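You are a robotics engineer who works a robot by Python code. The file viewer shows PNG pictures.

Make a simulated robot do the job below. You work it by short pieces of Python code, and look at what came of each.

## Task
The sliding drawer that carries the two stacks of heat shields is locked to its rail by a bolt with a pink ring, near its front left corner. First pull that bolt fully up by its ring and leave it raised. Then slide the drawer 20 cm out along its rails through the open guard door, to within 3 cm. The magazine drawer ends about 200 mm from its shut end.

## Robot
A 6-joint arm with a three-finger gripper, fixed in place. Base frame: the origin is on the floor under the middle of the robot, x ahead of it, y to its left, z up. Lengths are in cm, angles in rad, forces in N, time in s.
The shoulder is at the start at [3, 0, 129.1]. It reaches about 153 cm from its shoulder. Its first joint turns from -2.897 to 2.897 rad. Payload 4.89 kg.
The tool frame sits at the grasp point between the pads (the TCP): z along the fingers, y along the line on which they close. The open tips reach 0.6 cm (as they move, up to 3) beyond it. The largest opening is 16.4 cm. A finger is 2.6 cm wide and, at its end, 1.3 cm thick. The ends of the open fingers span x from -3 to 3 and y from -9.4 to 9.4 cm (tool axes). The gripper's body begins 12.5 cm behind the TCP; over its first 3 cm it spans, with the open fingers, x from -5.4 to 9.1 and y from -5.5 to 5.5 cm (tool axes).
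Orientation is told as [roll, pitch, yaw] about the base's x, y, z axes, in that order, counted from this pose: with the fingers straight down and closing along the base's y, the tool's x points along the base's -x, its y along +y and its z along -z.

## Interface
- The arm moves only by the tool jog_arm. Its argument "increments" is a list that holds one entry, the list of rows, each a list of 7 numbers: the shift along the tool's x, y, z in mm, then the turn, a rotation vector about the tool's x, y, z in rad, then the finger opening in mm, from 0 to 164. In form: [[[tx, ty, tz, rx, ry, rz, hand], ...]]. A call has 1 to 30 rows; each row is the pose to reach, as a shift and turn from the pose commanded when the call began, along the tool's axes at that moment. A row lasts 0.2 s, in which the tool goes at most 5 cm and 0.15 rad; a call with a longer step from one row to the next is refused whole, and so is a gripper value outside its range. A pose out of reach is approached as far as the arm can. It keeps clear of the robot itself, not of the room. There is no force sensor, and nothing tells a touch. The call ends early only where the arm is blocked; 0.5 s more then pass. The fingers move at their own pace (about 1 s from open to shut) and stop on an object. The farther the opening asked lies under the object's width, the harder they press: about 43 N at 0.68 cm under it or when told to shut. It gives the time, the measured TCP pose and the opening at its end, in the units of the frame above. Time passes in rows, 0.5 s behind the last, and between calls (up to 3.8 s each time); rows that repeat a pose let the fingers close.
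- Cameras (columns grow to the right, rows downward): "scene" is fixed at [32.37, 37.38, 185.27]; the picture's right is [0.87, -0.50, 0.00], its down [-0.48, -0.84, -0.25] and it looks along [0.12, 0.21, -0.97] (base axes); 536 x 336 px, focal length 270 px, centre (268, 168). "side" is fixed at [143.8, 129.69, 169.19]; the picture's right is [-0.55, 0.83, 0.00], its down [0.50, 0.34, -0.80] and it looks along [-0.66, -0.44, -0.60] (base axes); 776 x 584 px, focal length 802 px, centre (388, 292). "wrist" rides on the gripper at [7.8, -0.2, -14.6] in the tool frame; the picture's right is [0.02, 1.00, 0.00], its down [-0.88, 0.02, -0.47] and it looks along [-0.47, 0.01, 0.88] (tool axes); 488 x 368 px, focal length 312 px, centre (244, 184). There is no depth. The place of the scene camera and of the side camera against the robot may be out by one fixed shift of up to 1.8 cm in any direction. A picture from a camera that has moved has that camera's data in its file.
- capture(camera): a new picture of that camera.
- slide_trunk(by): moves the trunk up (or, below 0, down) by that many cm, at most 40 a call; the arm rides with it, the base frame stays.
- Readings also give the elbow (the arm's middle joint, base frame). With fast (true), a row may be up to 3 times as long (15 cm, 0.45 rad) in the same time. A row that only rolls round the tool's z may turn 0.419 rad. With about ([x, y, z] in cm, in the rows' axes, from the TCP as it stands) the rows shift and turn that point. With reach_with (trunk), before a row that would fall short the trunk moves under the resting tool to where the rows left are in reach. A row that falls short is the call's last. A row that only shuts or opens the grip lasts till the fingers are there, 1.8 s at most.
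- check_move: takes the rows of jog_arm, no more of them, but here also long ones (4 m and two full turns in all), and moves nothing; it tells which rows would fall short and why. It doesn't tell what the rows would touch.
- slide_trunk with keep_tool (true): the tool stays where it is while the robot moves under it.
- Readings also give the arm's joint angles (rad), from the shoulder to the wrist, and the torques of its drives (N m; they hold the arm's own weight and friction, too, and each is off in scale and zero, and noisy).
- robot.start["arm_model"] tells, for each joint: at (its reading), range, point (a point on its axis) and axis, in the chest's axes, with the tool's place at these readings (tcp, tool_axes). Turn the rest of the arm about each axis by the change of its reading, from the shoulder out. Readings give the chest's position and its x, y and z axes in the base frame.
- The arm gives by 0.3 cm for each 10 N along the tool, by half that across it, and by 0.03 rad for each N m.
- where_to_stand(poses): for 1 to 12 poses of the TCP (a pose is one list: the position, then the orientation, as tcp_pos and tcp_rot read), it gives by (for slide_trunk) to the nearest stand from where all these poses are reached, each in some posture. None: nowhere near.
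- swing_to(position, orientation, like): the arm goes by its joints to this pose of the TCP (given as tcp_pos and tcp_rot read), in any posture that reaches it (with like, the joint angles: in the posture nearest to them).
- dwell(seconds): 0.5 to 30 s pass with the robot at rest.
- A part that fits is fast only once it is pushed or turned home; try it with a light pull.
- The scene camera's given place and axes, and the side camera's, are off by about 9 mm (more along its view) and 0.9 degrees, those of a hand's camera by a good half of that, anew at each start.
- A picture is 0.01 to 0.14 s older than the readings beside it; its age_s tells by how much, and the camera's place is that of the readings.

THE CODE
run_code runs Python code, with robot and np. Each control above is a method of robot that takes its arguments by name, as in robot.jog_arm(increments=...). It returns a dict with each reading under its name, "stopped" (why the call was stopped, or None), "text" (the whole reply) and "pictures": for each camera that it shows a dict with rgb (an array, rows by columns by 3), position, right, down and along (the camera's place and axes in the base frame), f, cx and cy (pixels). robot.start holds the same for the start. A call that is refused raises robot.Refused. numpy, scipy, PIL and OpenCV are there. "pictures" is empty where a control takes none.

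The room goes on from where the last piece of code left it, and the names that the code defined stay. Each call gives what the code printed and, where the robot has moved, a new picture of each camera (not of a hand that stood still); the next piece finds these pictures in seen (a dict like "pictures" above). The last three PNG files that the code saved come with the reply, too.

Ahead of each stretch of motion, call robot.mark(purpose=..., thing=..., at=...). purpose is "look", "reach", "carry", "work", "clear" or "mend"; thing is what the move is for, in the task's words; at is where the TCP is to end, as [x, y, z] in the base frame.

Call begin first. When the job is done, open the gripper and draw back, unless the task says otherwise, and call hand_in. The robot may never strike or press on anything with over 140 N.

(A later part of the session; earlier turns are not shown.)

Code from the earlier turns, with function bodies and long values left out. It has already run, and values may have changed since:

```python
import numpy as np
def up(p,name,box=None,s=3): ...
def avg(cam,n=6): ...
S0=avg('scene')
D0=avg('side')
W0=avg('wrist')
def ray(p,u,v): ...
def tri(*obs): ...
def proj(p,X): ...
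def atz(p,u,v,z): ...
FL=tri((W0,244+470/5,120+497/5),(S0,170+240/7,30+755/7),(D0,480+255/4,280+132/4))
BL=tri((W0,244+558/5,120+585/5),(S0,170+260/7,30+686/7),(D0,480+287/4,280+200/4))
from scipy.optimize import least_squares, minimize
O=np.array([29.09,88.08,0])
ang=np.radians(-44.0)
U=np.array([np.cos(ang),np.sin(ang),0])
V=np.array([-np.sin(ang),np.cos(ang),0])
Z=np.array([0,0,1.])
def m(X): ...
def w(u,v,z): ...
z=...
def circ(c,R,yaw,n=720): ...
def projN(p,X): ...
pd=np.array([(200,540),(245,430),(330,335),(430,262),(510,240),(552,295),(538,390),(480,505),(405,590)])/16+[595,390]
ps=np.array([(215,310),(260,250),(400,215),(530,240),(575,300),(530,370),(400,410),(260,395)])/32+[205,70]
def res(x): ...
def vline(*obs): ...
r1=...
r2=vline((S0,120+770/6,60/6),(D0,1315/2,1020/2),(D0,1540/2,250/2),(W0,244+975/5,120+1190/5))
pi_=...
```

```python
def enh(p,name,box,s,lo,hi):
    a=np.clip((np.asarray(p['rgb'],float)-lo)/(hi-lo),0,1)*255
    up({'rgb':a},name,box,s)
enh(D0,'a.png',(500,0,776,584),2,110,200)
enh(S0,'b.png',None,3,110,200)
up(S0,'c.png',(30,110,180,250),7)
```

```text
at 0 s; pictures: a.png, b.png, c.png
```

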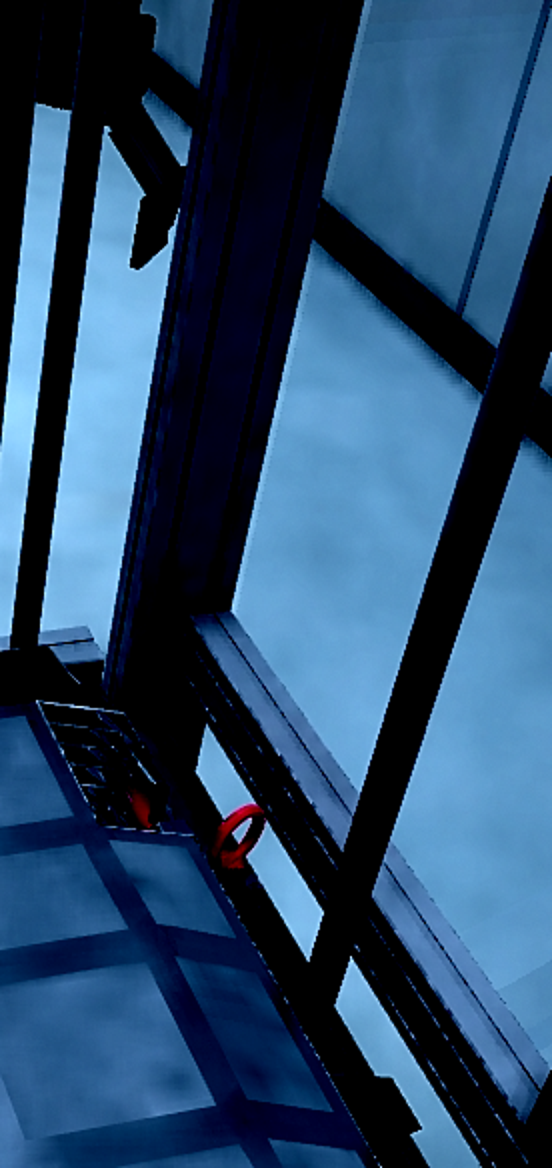

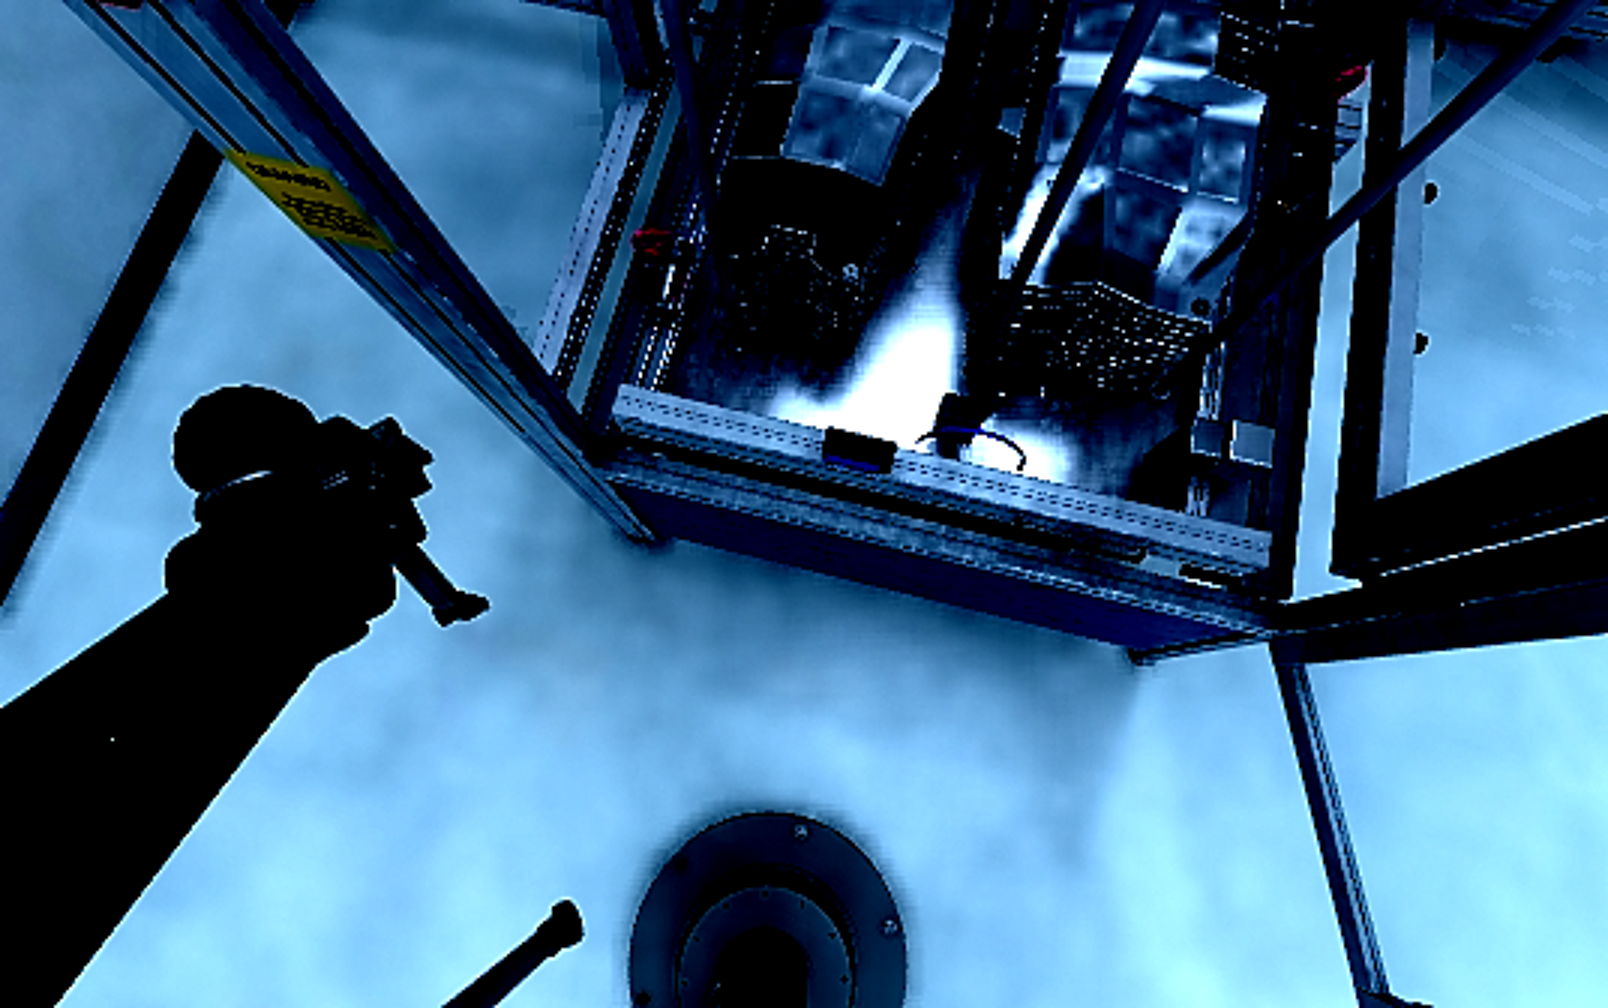

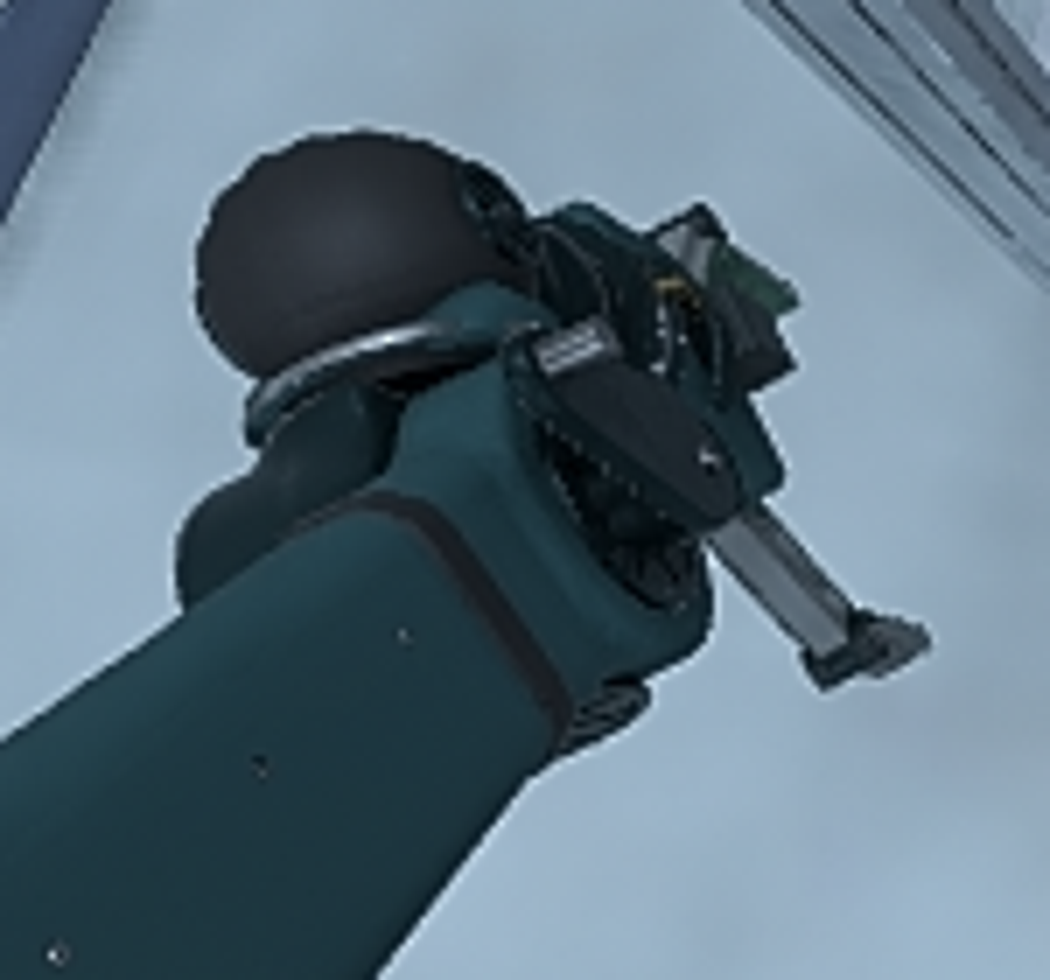

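```python
from scipy.spatial.transform import Rotation as Rot
R0=np.diag([-1.,1,-1])
def Rof(rpy): return Rot.from_euler('xyz',rpy).as_matrix()@R0
def rpyof(R): return Rot.from_matrix(R@R0).as_euler('xyz')
ring=np.array([46.9,110.15,73.85]); d2r=np.pi/180
h1=tri((S0,290+728/8,90+738/8),(W0,250/3,1103/3));print('handle?',h1,m(h1[0]))
h2=tri((S0,290+400/8,90+660/8),(W0,372/3,1066/3));print('handle left foot',h2,m(h2[0]))
for z in (69,70,71,72): print(z,m(atz(S0,290+728/8,90+738/8,z)),m(atz(S0,290+715/8,90+772/8,z)),m(atz(S0,290+400/8,90+660/8,z)),m(atz(S0,290+550/8,90+738/8,z)),m(atz(W0,372/3,1066/3,z)),m(atz(W0,355/3,1056/3,z)),m(atz(W0,290/3,1098/3,z)))
poses=[[46.9,110.15,76,0,0,158*d2r],[46.9,110.15,86,0,0,158*d2r],[36.3,83.6,92,0,0,68*d2r]]
print(robot.where_to_stand(poses=poses)['text'])
poses+= [list(w(68,-3,73))+[0,0,136*d2r],list(w(68,-23,73))+[0,0,136*d2r]]
print(robot.where_to_stand(poses=poses)['text'])
cmdP=np.array([8.16,72.32,101.99]);cmdR=Rof([0,0,0])
def rows_for(L,P0=None,Rc=None):
    P0=cmdP if P0 is None else P0; Rc=cmdR if Rc is None else Rc
    return [[*map(float,10*Rc.T@(np.array(p)-P0)),*map(float,Rot.from_matrix(Rc.T@R).as_rotvec()),float(g)] for p,R,g in L]
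L=[([36.3,83.6,92],Rof([0,0,68*d2r]),50),([46.9,110.15,86],Rof([0,0,158*d2r]),45),([46.9,110.15,76],Rof([0,0,158*d2r]),45)]
print(robot.check_move(increments=[rows_for(L)])['text'])
```

```text
handle? (array([87.4 , 31.08, 65.26]), [1.62, 1.62]) [81.54 -0.49 65.26]
handle left foot (array([73.13, 44.93, 69.93]), [0.21, 0.21]) [61.66 -0.45 69.93]
69 [80.    0.06 69.  ] [79.58 -1.99 69.  ] [61.81  0.04 69.  ] [70.55 -2.3  69.  ] [63.07 -0.06 69.  ] [62.96 -1.8  69.  ] [71.6  -2.38 69.  ]
70 [79.63 -0.24 70.  ] [79.22 -2.27 70.  ] [61.6  -0.26 70.  ] [70.27 -2.57 70.  ] [61.54 -0.72 70.  ] [61.43 -2.42 70.  ] [69.89 -3.   70.  ]
71 [79.27 -0.53 71.  ] [78.85 -2.55 71.  ] [61.39 -0.55 71.  ] [69.98 -2.85 71.  ] [60.01 -1.38 71.  ] [59.91 -3.05 71.  ] [68.19 -3.61 71.  ]
72 [78.9  -0.83 72.  ] [78.49 -2.82 72.  ] [61.18 -0.85 72.  ] [69.7  -3.12 72.  ] [58.49 -2.04 72.  ] [58.39 -3.67 72.  ] [66.48 -4.22 72.  ]
by: None
by: None
would fall short: row 3 (row 3: joint 2 at its end (1 is at the shoulder); short by 6.1 cm and 0.0 rad; the last pose is in reach with the trunk moved by -10.0 cm; with reach_with the robot looks for a place from which the rows are in reach)
at 0 s; pictures: scene, wrist, side
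```

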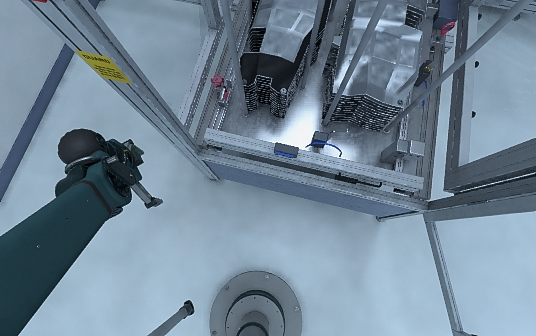

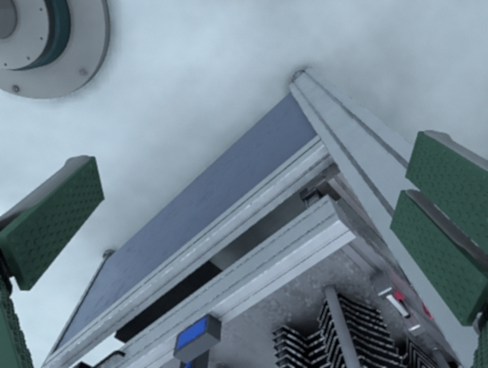

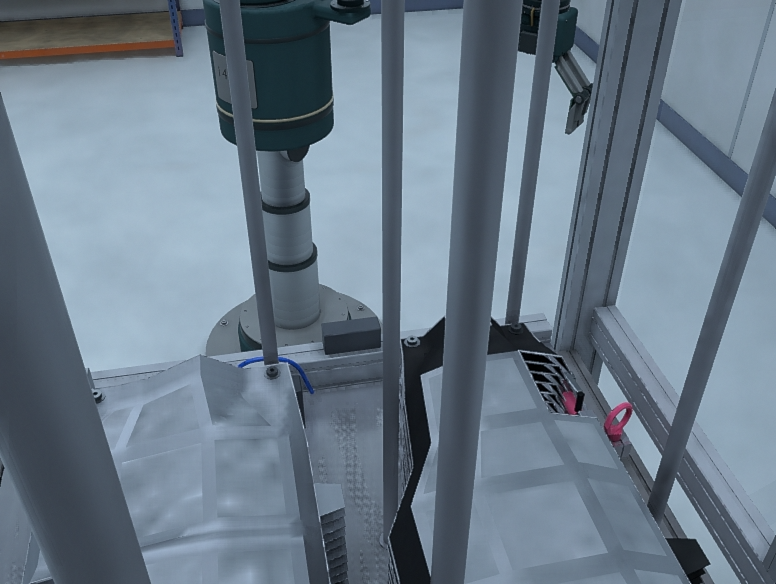

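```python
for p in poses+[[46.9,110.15,76,0,0,-22*d2r],[46.9,110.15,80,0,0,158*d2r],[45.5,106.5,76,0,0,158*d2r],list(w(30,2,73))+[0,0,136*d2r],list(w(30,-18,73))+[0,0,136*d2r]]:
    print(np.array(p),robot.where_to_stand(poses=[[float(a) for a in p]])['text'])
def ik(p,chest):
    r=np.hypot(p[0]-3,p[1])-10; dz=p[2]+29.7-chest; d=np.hypot(r,dz)
    g=np.arccos((d*d-59.3**2-54.7**2)/(2*59.3*54.7)); q2=np.arctan2(r,dz)-np.arcsin(54.7*np.sin(g)/d)
    return np.array([q2,q2+g,g])
for ch in (129.1,119,114,109,104): print(ch,ik([46.9,110.15,76],ch),ik([46.9,110.15,86],ch),ik(w(70,-3,72),ch),ik(w(70,-23,72),ch),ik(w(30,-18,72),ch))
```

```text
[ 46.9  110.15  76.     0.     0.     2.76] by: None
[ 46.9  110.15  86.     0.     0.     2.76] by: None
[36.3  83.6  92.    0.    0.    1.19] by: 0.0
[75.92 38.69 73.    0.    0.    2.37] by: 0.0
[62.03 24.3  73.    0.    0.    2.37] by: -20.0
[ 46.9  110.15  76.     0.     0.    -0.38] by: None
[ 46.9  110.15  80.     0.     0.     2.76] by: None
[ 45.5  106.5   76.     0.     0.     2.76] by: -10.0
[52.06 68.68 73.    0.    0.    2.37] by: 0.0
[38.17 54.29 73.    0.    0.    2.37] by: -20.0
129.1 [1.56 2.02 0.45] [1.42 1.99 0.57] [1.16 2.79 1.63] [1.09 3.11 2.01] [1.09 3.1  2.01]
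119 [1.42 1.99 0.57] [1.31 1.92 0.62] [1.  2.7 1.7] [0.9  2.99 2.09] [0.9  2.99 2.09]
114 [1.36 1.96 0.6 ] [1.26 1.88 0.62] [0.92 2.65 1.73] [0.81 2.92 2.12] [0.81 2.92 2.12]
109 [1.31 1.92 0.62] [1.22 1.83 0.61] [0.85 2.59 1.74] [0.71 2.84 2.13] [0.71 2.84 2.13]
104 [1.26 1.88 0.62] [1.18 1.77 0.58] [0.78 2.52 1.75] [0.62 2.76 2.14] [0.62 2.76 2.14]
at 0 s; pictures: scene, wrist, side
```

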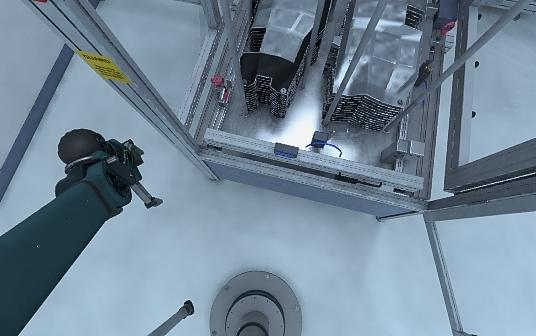

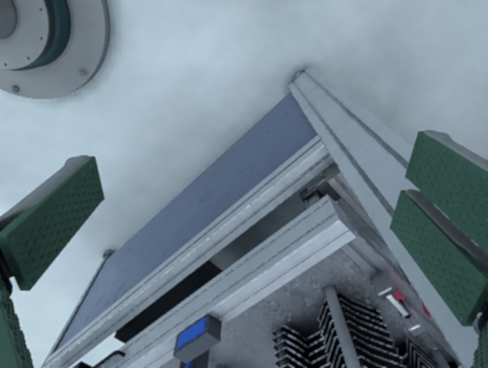

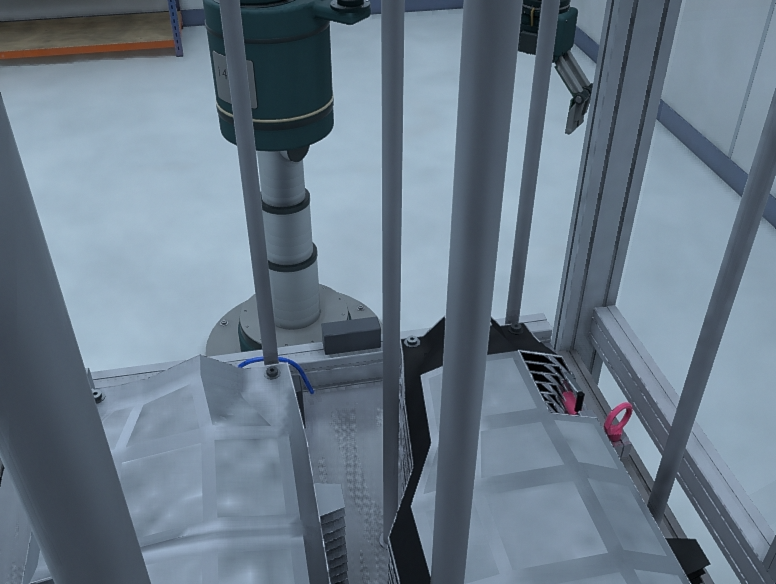

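```python
robot.mark(purpose="reach",thing="pink ring of the bolt",at=[46.9,110.15,76.0])
r=robot.slide_trunk(by=-18);print(r['text'])
cmdP=np.array(r['tcp_pos']);cmdR=Rof([0,0,0])
print(robot.check_move(increments=[rows_for([([36.3,83.6,86],Rof([0,0,68*d2r]),50),([46.9,110.15,84],Rof([0,0,158*d2r]),45),([46.9,110.15,75],Rof([0,0,158*d2r]),45),([47.4,111.3,75],Rof([0,0,158*d2r]),45),([47.4,111.3,82],Rof([0,0,158*d2r]),45)])])['text'])
```

```text
time_s: 2.8
tcp_pos: [7.97, 72.25, 84.16]
tcp_rot: [-0.001, -0.001, 0.0]
finger_gap: 16.36
joint angles: [-1.499, 0.599, 0.0, 2.581, 0.0, 1.571, 1.499]
joint torques: [2.01, -51.68, -0.55, -14.36, -0.31, 0.27, -0.57]
elbow: [5.64, 32.95, 160.29]
trunk travel left (down, up): [-15.8, 23.2]
chest position: [0.12, 0.02, 111.29]
chest axes: [[1.0, 0.0, 0.0], [0.0, 1.0, -0.0001], [0.0, 0.0001, 1.0]]
every row is in reach
at 3 s; pictures: scene, wrist, side
```

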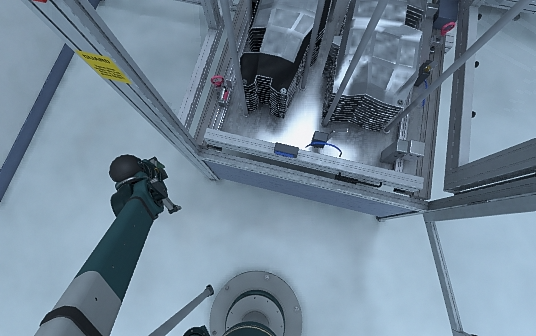

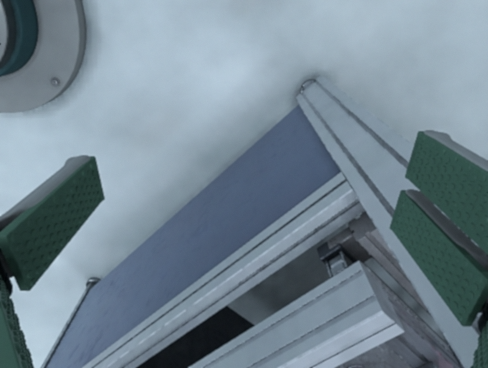

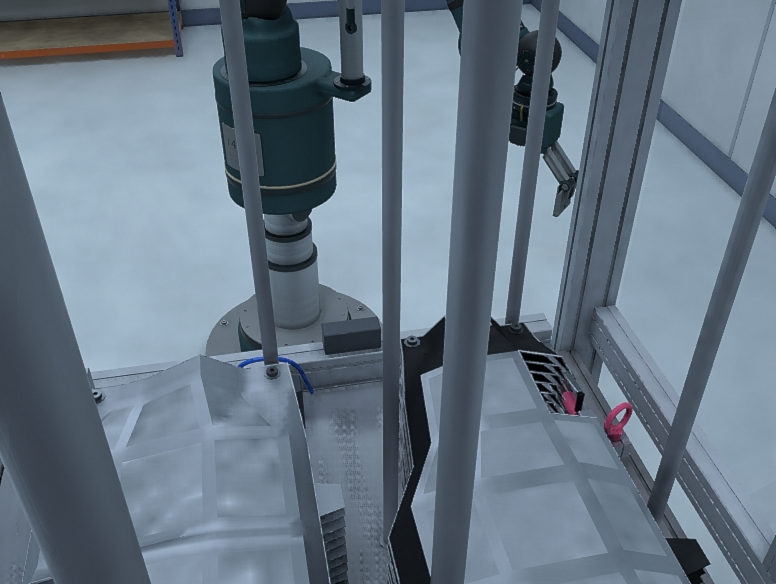

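```python
def ease(n):
    t=np.arange(1,n+1)/n; return 0.5*(t+(3*t**2-2*t**3))
def bez(pts,s):
    pts=[np.array(p,float) for p in pts]
    while len(pts)>1: pts=[(1-s)*a+s*b for a,b in zip(pts[:-1],pts[1:])]
    return pts[0]
def go(L,**k):
    global cmdP,cmdR,last
    rows=rows_for(L)
    r=robot.jog_arm(increments=[rows],**k); last=r
    cmdP=np.array(L[-1][0],float);cmdR=L[-1][1]
    print(r['text']);print('stopped',r['stopped'],'err',np.array(r['tcp_pos'])-cmdP)
    return r
rad=np.array([0.370,0.929,0]);tan=np.array([0.929,-0.370,0]);B=np.array([3,0,0.])
G=B+97*rad+86*Z
L=[(bez([cmdP,[24,68,85],B+78*rad+86*Z,G],s),Rof([0,0,68*d2r*s]),50) for s in ease(14)]
post=[w(-4.5,-5,0),w(-13.5,-5,0),w(-4.5,4,0)]
cl=[min(np.linalg.norm((p-q)[:2]) for q in post) for p,_,_ in L];print(np.array(cl))
assert min(cl)>10.5
go(L)
W1=avg('wrist',4);up(W1,'a.png',None,3)
```

```text
[20.12 19.11 18.16 17.34 16.63 15.97 15.29 14.62 14.05 13.76 13.46 12.01
 11.2  11.  ]
time_s: 6.1
tcp_pos: [39.1, 90.2, 85.98]
tcp_rot: [0.0, 0.001, 1.186]
finger_gap: 4.97
joint angles: [-1.19, 0.855, 0.0, 2.253, 0.0, 1.573, 0.003]
joint torques: [1.37, -63.48, -1.31, -19.67, -0.26, 0.4, -0.59]
elbow: [19.54, 41.46, 150.34]
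joints allow a turn about the tool's z of: [2.967, -2.967]
trunk travel left (down, up): [-15.8, 23.2]
chest position: [0.12, -0.0, 111.28]
chest axes: [[1.0, 0.0, 0.0], [0.0, 1.0, 0.0001], [0.0, -0.0001, 1.0]]
stopped None err [ 0.21  0.09 -0.02]
at 6 s; pictures: scene, wrist, side, a.png
```

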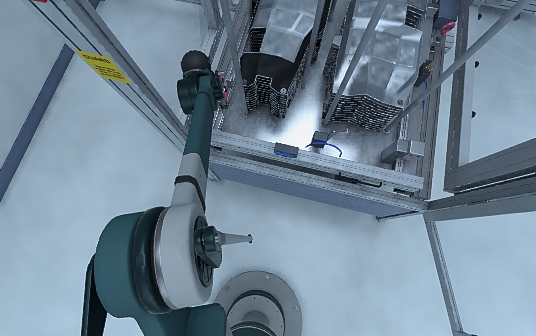

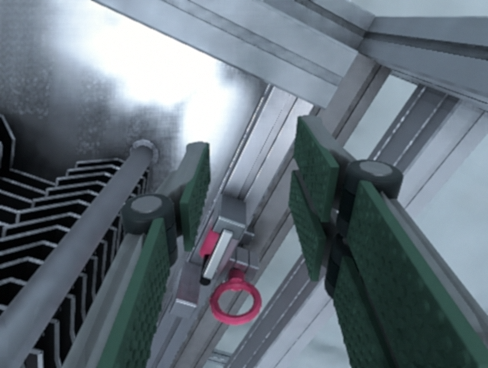

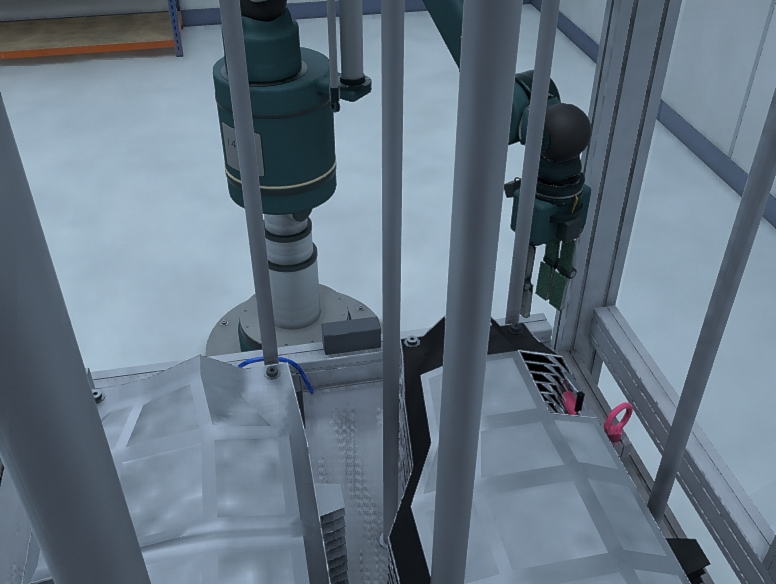

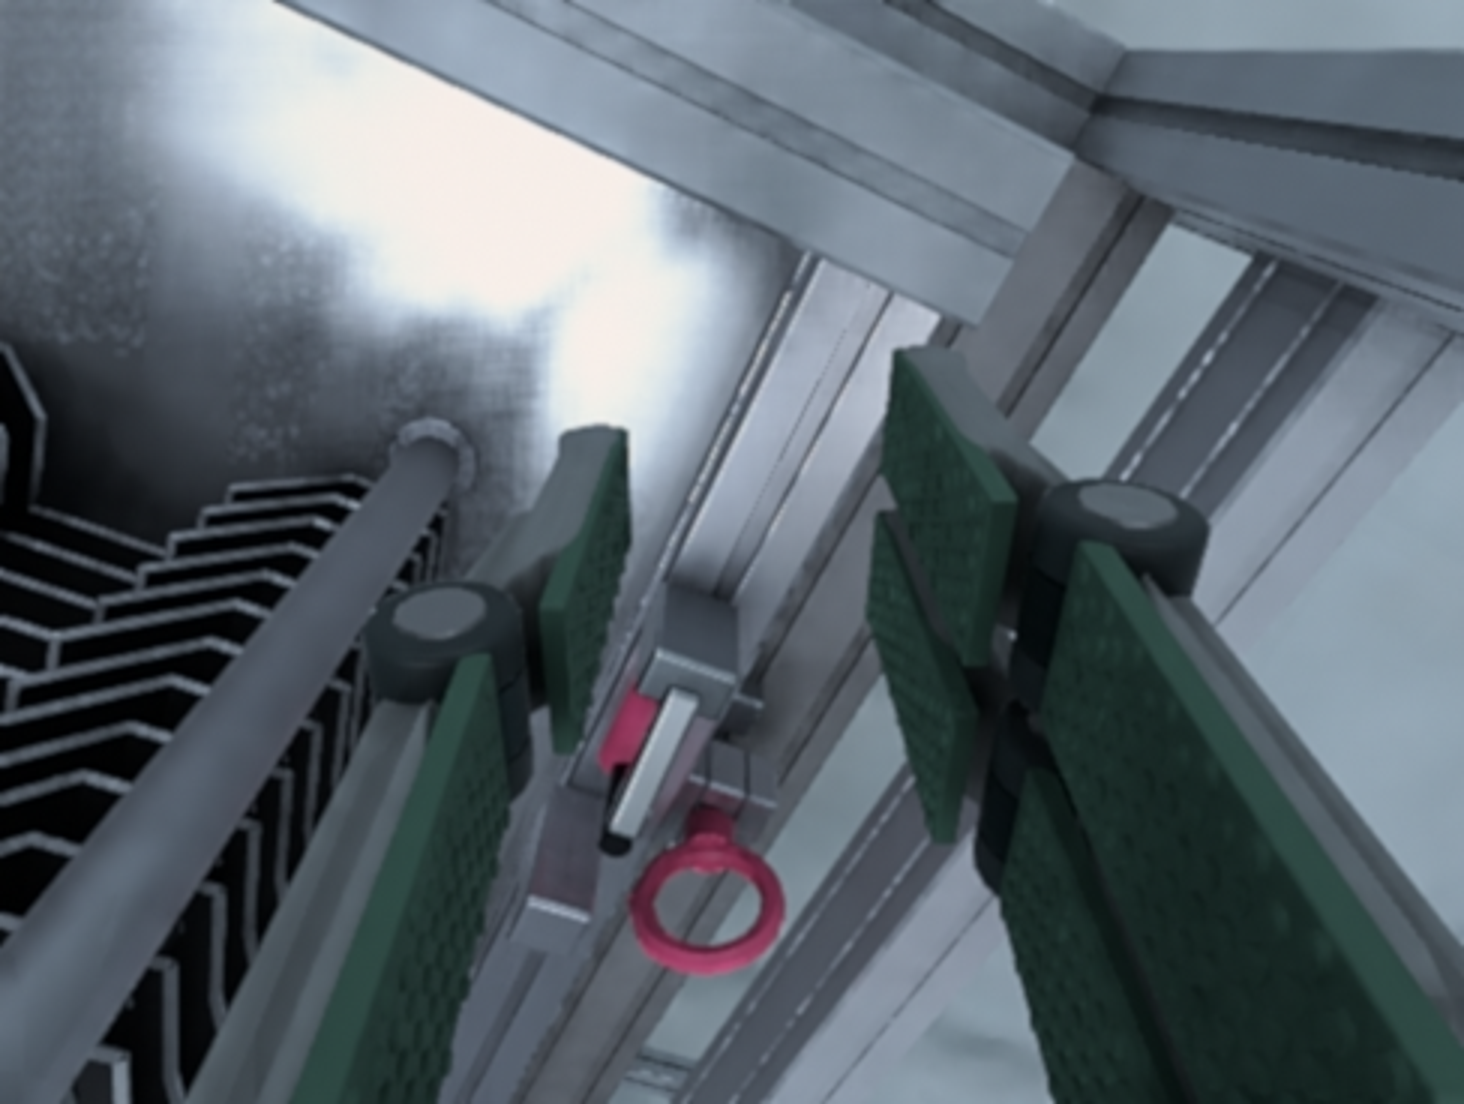

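```python
D1=avg('side',4);S1=avg('scene',4)
print(W1['position'])
print('ring',tri((W1,708/3,907/3),(D1,595+385/16,390+420/16)), 'proj',proj(W1,ring)*3)
print('FL',tri((W1,1073/3,155/3),(W0,244+470/5,120+497/5)),tri((W1,1073/3,155/3),(D0,480+255/4,280+132/4)))
print('BL',tri((W1,975/3,325/3),(W0,244+558/5,120+585/5)),tri((W1,975/3,325/3),(D0,480+287/4,280+200/4)))
print('latch',tri((W1,615/3,843/3),(W0,244+820/5,120+980/5)),tri((W1,615/3,843/3),(D0,480+402/4,280+452/4)))
a=atz(W1,975/3,325/3,74);b=atz(W1,275/3,0,74);print('bar dir',np.degrees(np.arctan2(*(b-a)[[1,0]])),a,b)
a=atz(W1,812/3,255/3,69);b=atz(W1,568/3,780/3,69);print('rail dir',np.degrees(np.arctan2(*(b-a)[[1,0]])))
a=atz(W1,1143/3,195/3,66);b=atz(W1,590/3,1040/3,66);print('rail dir',np.degrees(np.arctan2(*(b-a)[[1,0]])))
up(W1,'a.png',(165,190,295,340),8)
up(D1,'b.png',(470,60,640,340),4)
```

```text
[ 36.37  82.98 100.49]
ring (array([ 47.58, 110.24,  74.9 ]), [0.15, 0.15]) proj [726.6  882.37]
FL (array([29.07, 88.15, 74.59]), [0.1, 0.1]) (array([28.82, 88.45, 74.07]), [0.11, 0.11])
BL (array([32.46, 91.55, 74.74]), [0.03, 0.03]) (array([32.34, 91.84, 73.94]), [0.01, 0.01])
latch (array([ 48.33, 103.46,  77.42]), [0.01, 0.01]) (array([ 48.39, 103.67,  77.26]), [0.06, 0.06])
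bar dir -44.553678157832174 [32.34 91.83 74.  ] [46.4  77.99 74.  ]
rail dir 45.53335986600432
rail dir 43.235481951905946
at 6 s; pictures: a.png, b.png
```

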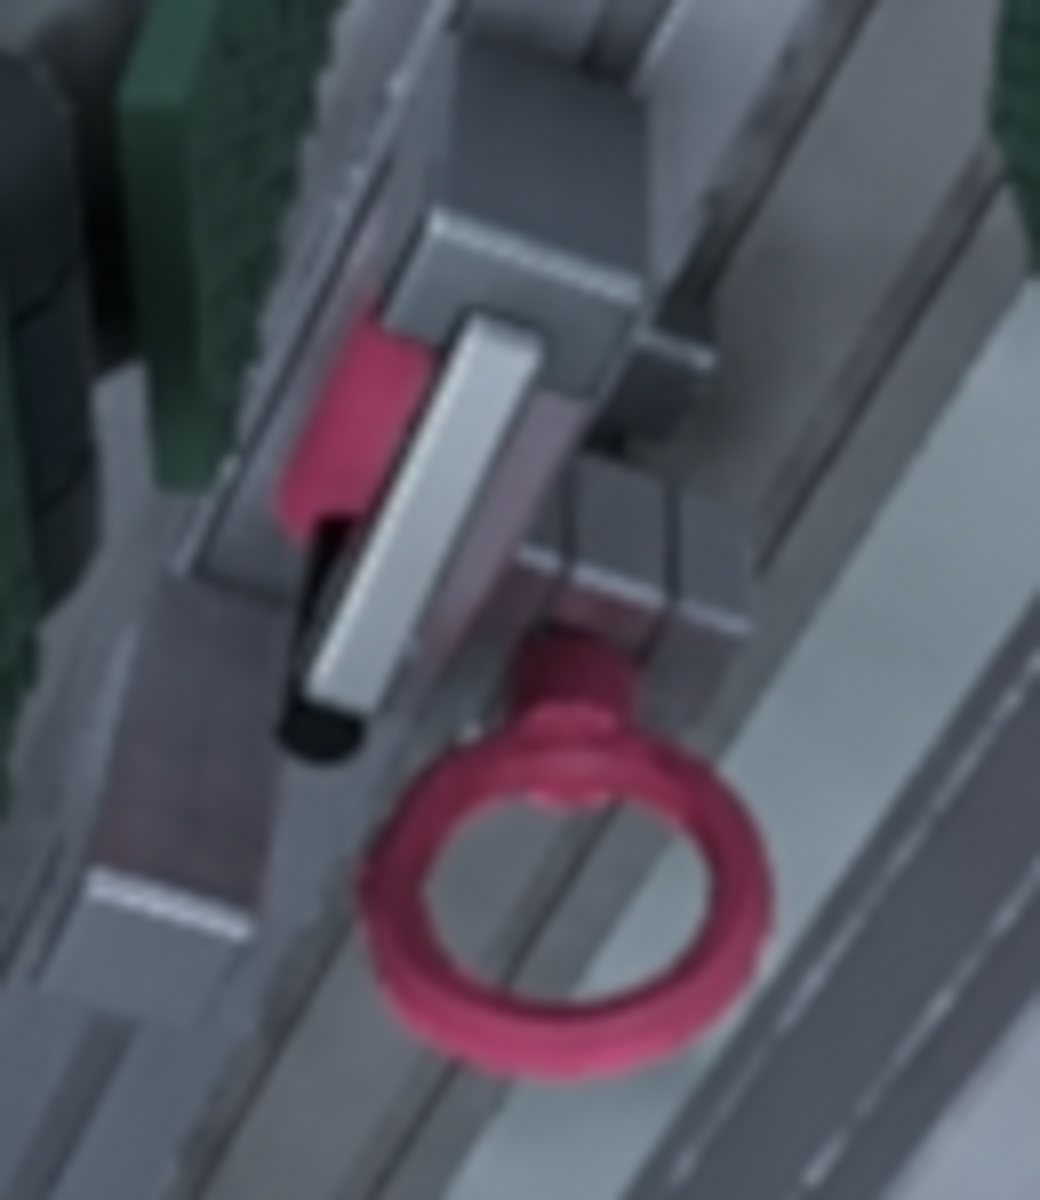

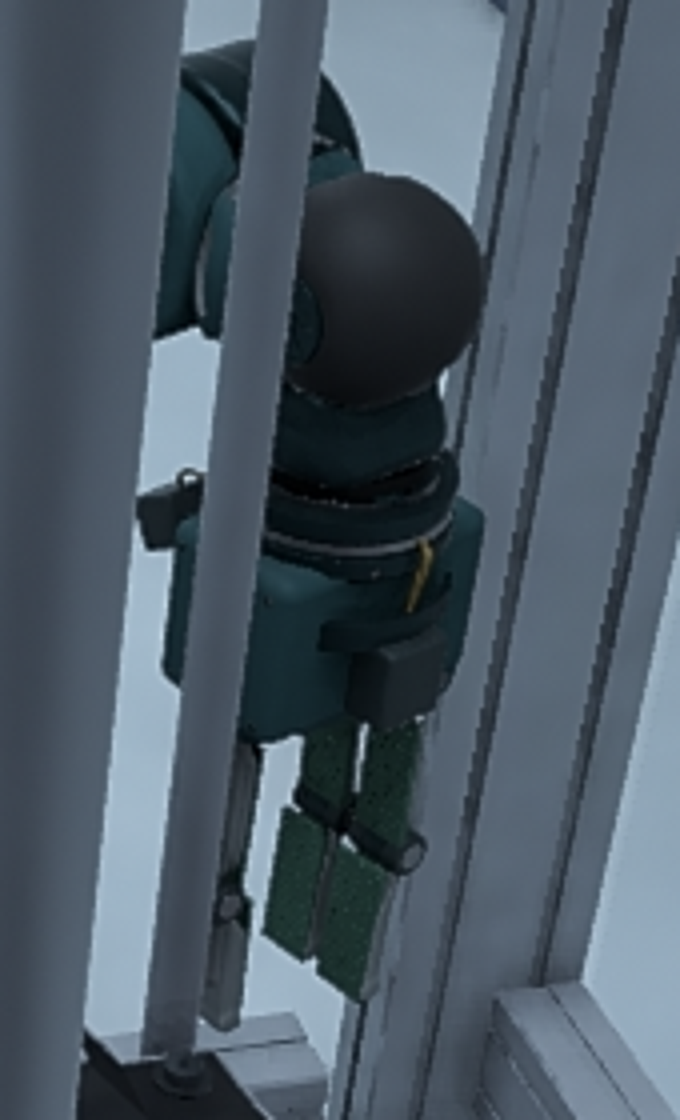

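```python
ring=np.array([47.55,110.25,74.8])
robot.mark(purpose="reach",thing="pink ring of the bolt",at=[47.55,110.25,76.5])
cmdP=np.array([39.1,90.2,86.0])
T=np.array([47.55,110.25,84.0])
L=[]
for s in ease(12):
    sp=1-(1-s)**1.5; sy=s**1.7
    L.append((cmdP+(T-cmdP)*sp,Rof([0,0,(68+90*sy)*d2r]),40))
rod=np.array([51.5,91.6,0])
print(np.array([np.linalg.norm((p+9.1*R[:,0]-rod)[:2]) for p,R,_ in L]))
print(np.array([np.linalg.norm(Rot.from_matrix(a[1].T@b[1]).as_rotvec()) for a,b in zip(L[:-1],L[1:])]))
c=robot.check_move(increments=[rows_for(L)]);print(c['text'])
go(L)
W2=avg('wrist',4);D2=avg('side',4);up(W2,'a.png',None,3);up(D2,'b.png',(520,180,720,470),4)
```

```text
[17.23 15.39 13.21 10.83  8.44  6.53  6.04  7.43  9.81 12.31 14.43 15.89]
[0.03 0.06 0.09 0.13 0.16 0.18 0.2  0.2  0.2  0.17 0.14]
every row is in reach
Traceback (most recent call last):
  File "code12", line 14, in <module>
    go(L)
    ~~^^^
  File "code10", line 11, in go
    r=robot.jog_arm(increments=[rows],**k); last=r
Refused: row 6 steps farther than a row can; nothing moved
at 6 s; pictures: scene, wrist, side
```

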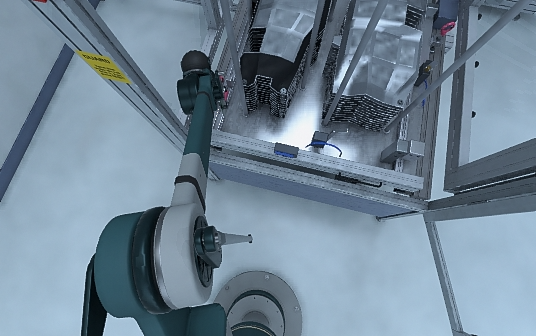

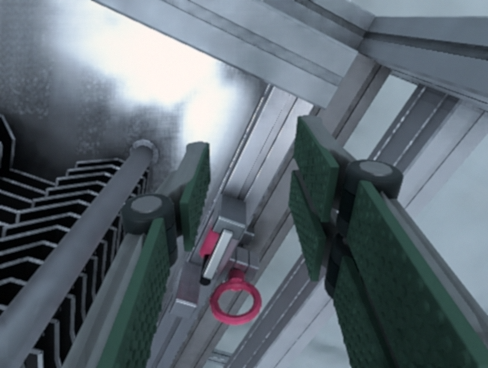

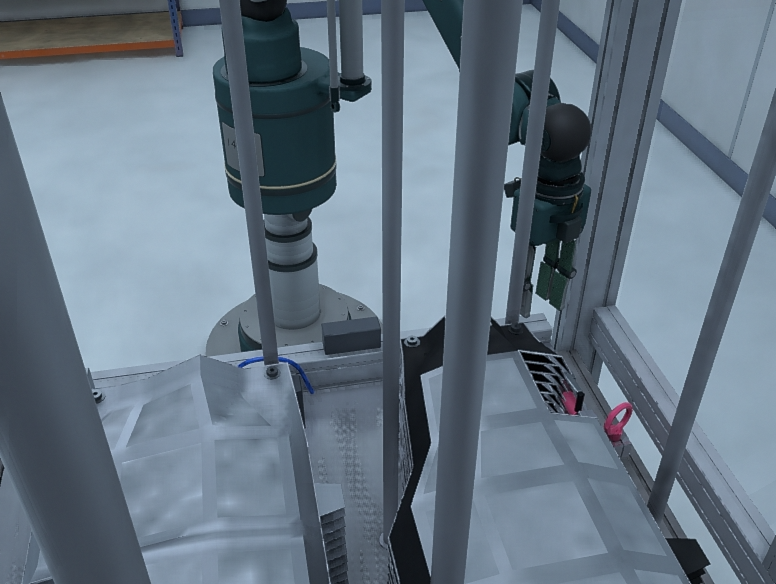

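```python
L=[]
n=17
yy=np.cumsum([0.1,0.2,0.35,0.5,0.65,0.8,0.95,1,1,1,1,1,1,1,0.9,0.6,0.3]);yy/=yy[-1]
pp=np.cumsum([0.5,0.9,1,1,1,1,0.9,0.75,0.6,0.45,0.35,0.25,0.2,0.15,0.1,0.05,0.02]);pp/=pp[-1]
for sp,sy in zip(pp,yy):
    L.append((cmdP+(T-cmdP)*sp,Rof([0,0,(68+90*sy)*d2r]),40))
dr=np.array([np.linalg.norm((p+9.1*R[:,0]-rod)[:2]) for p,R,_ in L]);print(dr)
st=np.array([np.linalg.norm(Rot.from_matrix(a[1].T@b[1]).as_rotvec()) for a,b in zip(L[:-1],L[1:])]);print(st)
assert dr.min()>6 and st.max()<0.148
go(L)
W2=avg('wrist',4);D2=avg('side',4);up(W2,'a.png',None,3);up(D2,'b.png',(520,180,720,470),4)
```

```text
[17.6  15.8  13.79 11.78  9.81  8.03  6.82  6.52  7.06  8.08  9.35 10.68
 12.07 13.47 14.7  15.5  15.89]
[0.03 0.04 0.06 0.08 0.1  0.12 0.13 0.13 0.13 0.13 0.13 0.13 0.13 0.11
 0.08 0.04]
time_s: 10.0
tcp_pos: [47.46, 110.22, 83.86]
tcp_rot: [-0.001, 0.0, 2.762]
finger_gap: 3.95
joint angles: [-1.187, 1.262, 0.0, 1.861, 0.0, 1.571, -1.574]
joint torques: [0.94, -82.57, -1.8, -23.94, -0.44, 0.3, -0.7]
elbow: [23.99, 52.58, 128.79]
joints allow a turn about the tool's z of: [4.538, -1.396]
trunk travel left (down, up): [-15.8, 23.2]
chest position: [0.12, 0.02, 111.28]
chest axes: [[1.0, 0.0, 0.0], [0.0, 1.0, -0.0001], [0.0, 0.0001, 1.0]]
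stopped None err [-0.09 -0.03 -0.14]
at 10 s; pictures: scene, wrist, side, a.png, b.png
```

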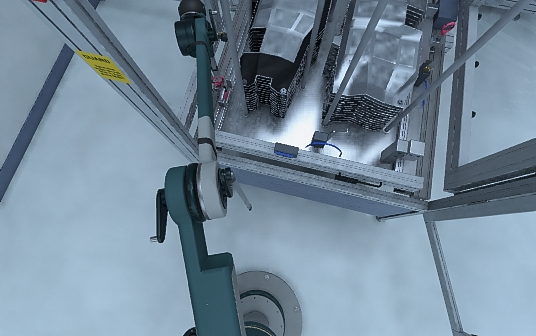

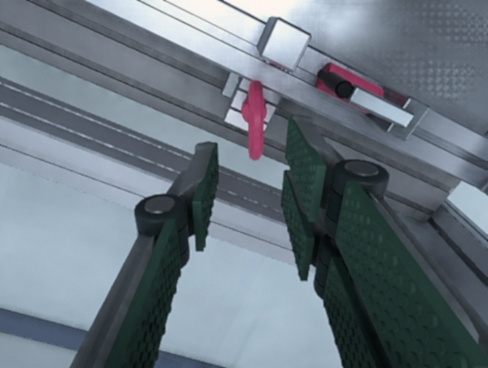

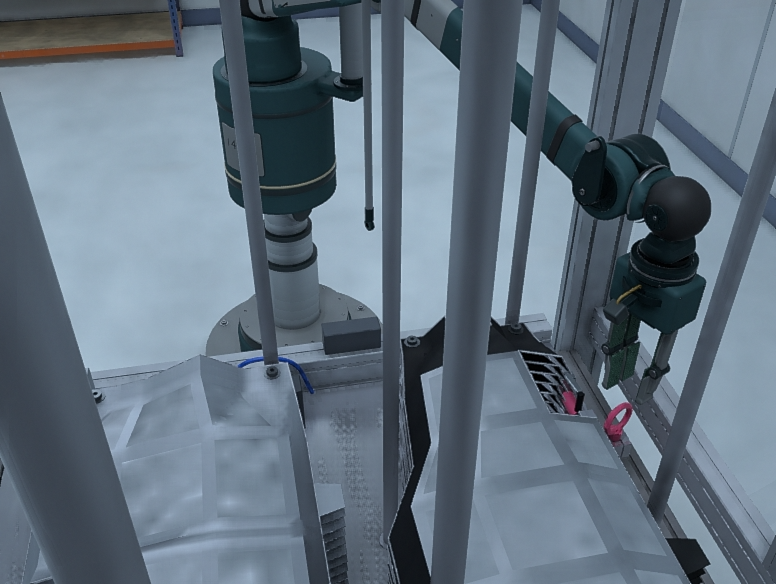

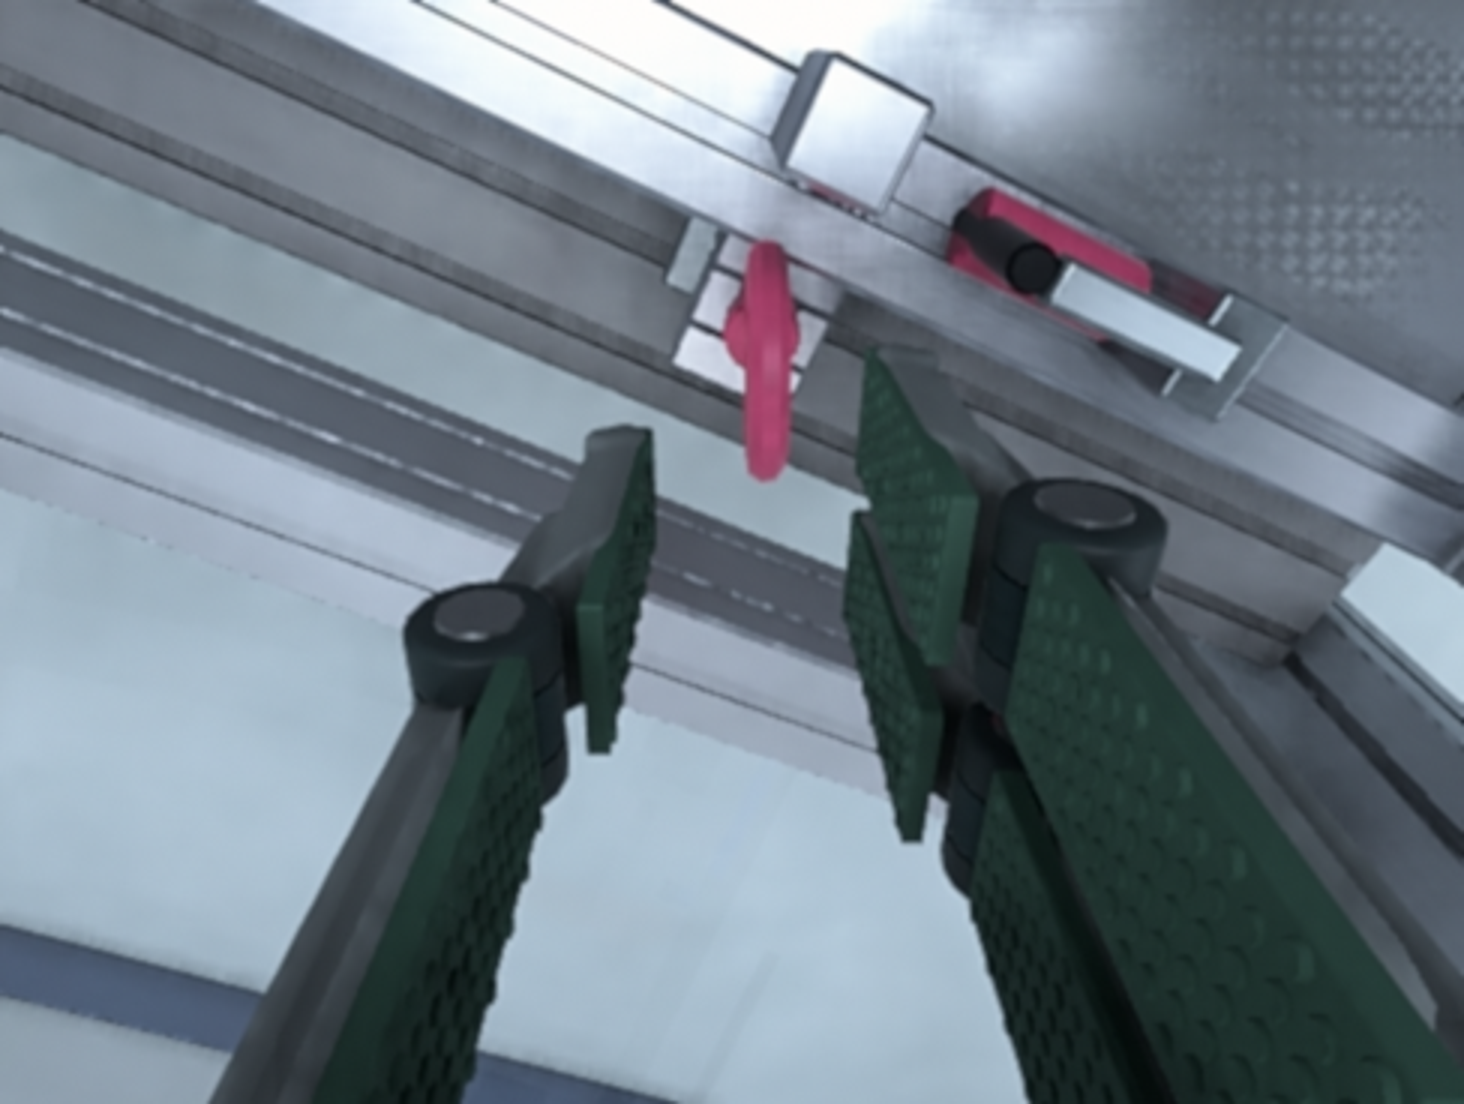

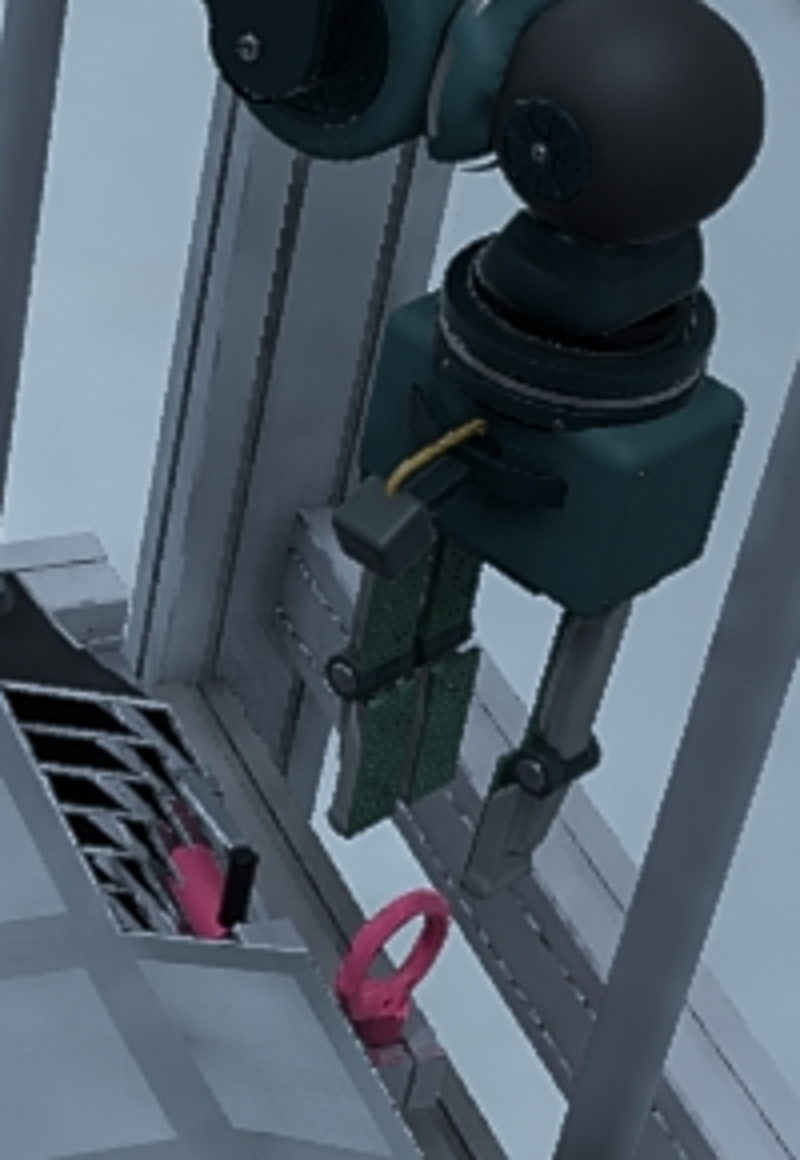

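```python
Pm=np.array(last['tcp_pos']);Rm=Rof(last['tcp_rot'])
def tool(X): return Rm.T@(np.array(X)-Pm)
c=tri((W1,708/3,907/3),(W2,767/3,360/3));print(c,tool(c[0]))
c=tri((D2,595+385/16,390+420/16),(W2,767/3,360/3));print(c,tool(c[0]))
# fingertip corners
def at_tool_x(p,u,v,x):
    o,d=ray(p,u,v);o=tool(o);d=Rm.T@d;return o+d*(x-o[0])/d[0]
print('two-finger tip corner x=3',at_tool_x(W2,866/3,348/3,3.0),'x=-3',at_tool_x(W2,843/3,612/3,-3.0))
print('single tip x=1.3',at_tool_x(W2,652/3,430/3,1.3),at_tool_x(W2,657/3,510/3,-1.3))
print('pad top', at_tool_x(W2,948/3,493/3,3.0),at_tool_x(W2,901/3,838/3,-3.0),at_tool_x(W2,603/3,606/3,1.3),at_tool_x(W2,611/3,750/3,-1.3))
print('tip tri',tool(tri((W2,866/3,348/3),(D2,520+351/4,180+835/4))[0]),tool(tri((W2,843/3,612/3),(D2,520+456/4,180+780/4))[0]))
print('ring ends',tool(atz(W2,767/3,242/3,74.0)),tool(atz(W2,766/3,480/3,76.3)))
print('latch',tool([48.35,103.55,77.3]), 'block', tool(atz(W2,880/3,212/3,74)),tool(atz(W2,785/3,165/3,74)))
```

```text
(array([ 47.68, 109.38,  75.29]), [0.33, 0.33]) [0.52 0.71 8.57]
(array([ 47.57, 109.77,  74.74]), [0.59, 0.59]) [0.27 0.38 9.12]
two-finger tip corner x=3 [3.   2.29 2.27] x=-3 [-3.    2.4   2.79]
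single tip x=1.3 [ 1.3  -1.65  2.33] [-1.3  -1.73  4.2 ]
pad top [ 3.    2.49 -4.06] [-3.    2.6  -3.84] [ 1.3  -1.82 -4.1 ] [-1.3  -1.84 -3.88]
tip tri [2.49 1.99 2.94] [-4.37  2.38  4.24]
ring ends [3.5  0.72 9.86] [-2.    0.84  7.56]
latch [3.3  5.87 6.55] block [4.28 3.49 9.86] [5.31 1.08 9.86]
at 10 s; pictures: none, as the robot has not moved
```

```python
def fix(p,R):
    q=dict(p);q['position']=np.array(p['position'])-0.33*R[:,1];return q
W1c=fix(W1,Rof([0,0,1.186]));W2c=fix(W2,Rm)
c=tri((W1c,708/3,907/3),(W2c,767/3,360/3));print(c,tool(c[0]))
c=tri((W1c,708/3,907/3),(W2c,767/3,360/3),(D2,595+385/16,390+420/16));print(c,tool(c[0]))
for a,b in (((90,880),(930,103)),((250,930),(880,212))):
    c=tri((W1c,165+a[0]/8,190+a[1]/8),(W2c,b[0]/3,b[1]/3));print('block',c,tool(c[0]))
c=tri((W1c,615/3,843/3),(W2c,1032/3,268/3));print('latch',c,tool(c[0]))
c=tri((W1c,165+748/8,190+628/8),(W2c,795/3,405/3));print('bolt block',c,tool(c[0]))
# torus fit to both wrist pictures
pw=np.array([(392,890),(425,985),(490,1035),(565,1050),(650,1025),(720,965),(742,895),(720,820),(660,770),(470,775),(415,830)])/8+[165,190]
def res(x):
    C=circ(x[:3],x[3],x[4],1440);out=[]
    q=projN(W1c,C);out+=list(np.min(np.linalg.norm(pw[:,None]-q[None],axis=2),1))
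    q=projN(W2c,C);i=q[:,1].argmin();j=q[:,1].argmax()
    out+=list(q[i]-np.array([767,242+19])/3)+list(q[j]-np.array([766,480-21])/3)
    return np.array(out)
r=least_squares(res,[47.6,109.8,74.9,2.55,-0.38],diff_step=1e-4);print(r.x,np.degrees(r.x[4]),r.cost,tool(r.x[:3]))
```

```text
(array([ 47.93, 109.58,  75.14]), [0.14, 0.14]) [0.67 0.43 8.72]
(array([ 47.85, 109.92,  75.02]), [0.09, 0.43, 0.51]) [0.48 0.15 8.84]
block (array([ 52.53, 104.55,  77.57]), [0.09, 0.09]) [6.8  3.39 6.29]
block (array([ 50.9 , 106.07,  77.64]), [0.06, 0.06]) [4.74 2.58 6.22]
latch (array([ 48.62, 103.25,  77.49]), [0.03, 0.03]) [3.66 6.04 6.36]
bolt block (array([ 44.99, 109.55,  70.77]), [0.15, 0.15]) [-2.05  1.55 13.09]
[ 47.89 109.6   75.03   2.55  -0.35] -20.23262154816133 5.199937459860268 [0.63 0.43 8.83]
at 10 s; pictures: none, as the robot has not moved
```

```python
Gp=Pm+Rm@np.array([0.48,0.38,0]);Gp[2]=76.8;print(Gp)
robot.mark(purpose="reach",thing="pink ring of the bolt",at=[float(a) for a in Gp])
P0=Pm.copy();P0[2]=84.0
cmdP=np.array([47.5,110.22,83.93])
Rg=Rof([0,0,158.3*d2r]);cmdR=Rof([0,0,158.2*d2r])
L=[]
for s in ease(6):
    p=cmdP+(Gp-cmdP)*min(1,s*2);p[2]=cmdP[2]+(Gp[2]-cmdP[2])*s
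    L.append((p,Rg,30))
go(L)
W3=avg('wrist',4);D3=avg('side',4);up(W3,'a.png',(140,60,400,300),5);up(D3,'b.png',(560,330,680,470),8)
```

```text
[ 47.77 109.69  76.8 ]
time_s: 11.6
tcp_pos: [47.83, 109.67, 76.72]
tcp_rot: [-0.001, 0.0, 2.762]
finger_gap: 2.96
joint angles: [-1.183, 1.319, 0.0, 1.936, 0.0, 1.571, -1.578]
joint torques: [1.68, -83.5, -2.08, -22.94, 0.15, 0.21, -0.47]
elbow: [24.63, 53.13, 125.86]
joints allow a turn about the tool's z of: [4.538, -1.396]
trunk travel left (down, up): [-15.8, 23.2]
chest position: [0.12, 0.01, 111.27]
chest axes: [[1.0, 0.0, 0.0], [0.0, 1.0, 0.0], [0.0, 0.0, 1.0]]
stopped None err [ 0.06 -0.02 -0.08]
at 12 s; pictures: scene, wrist, side, a.png, b.png
```

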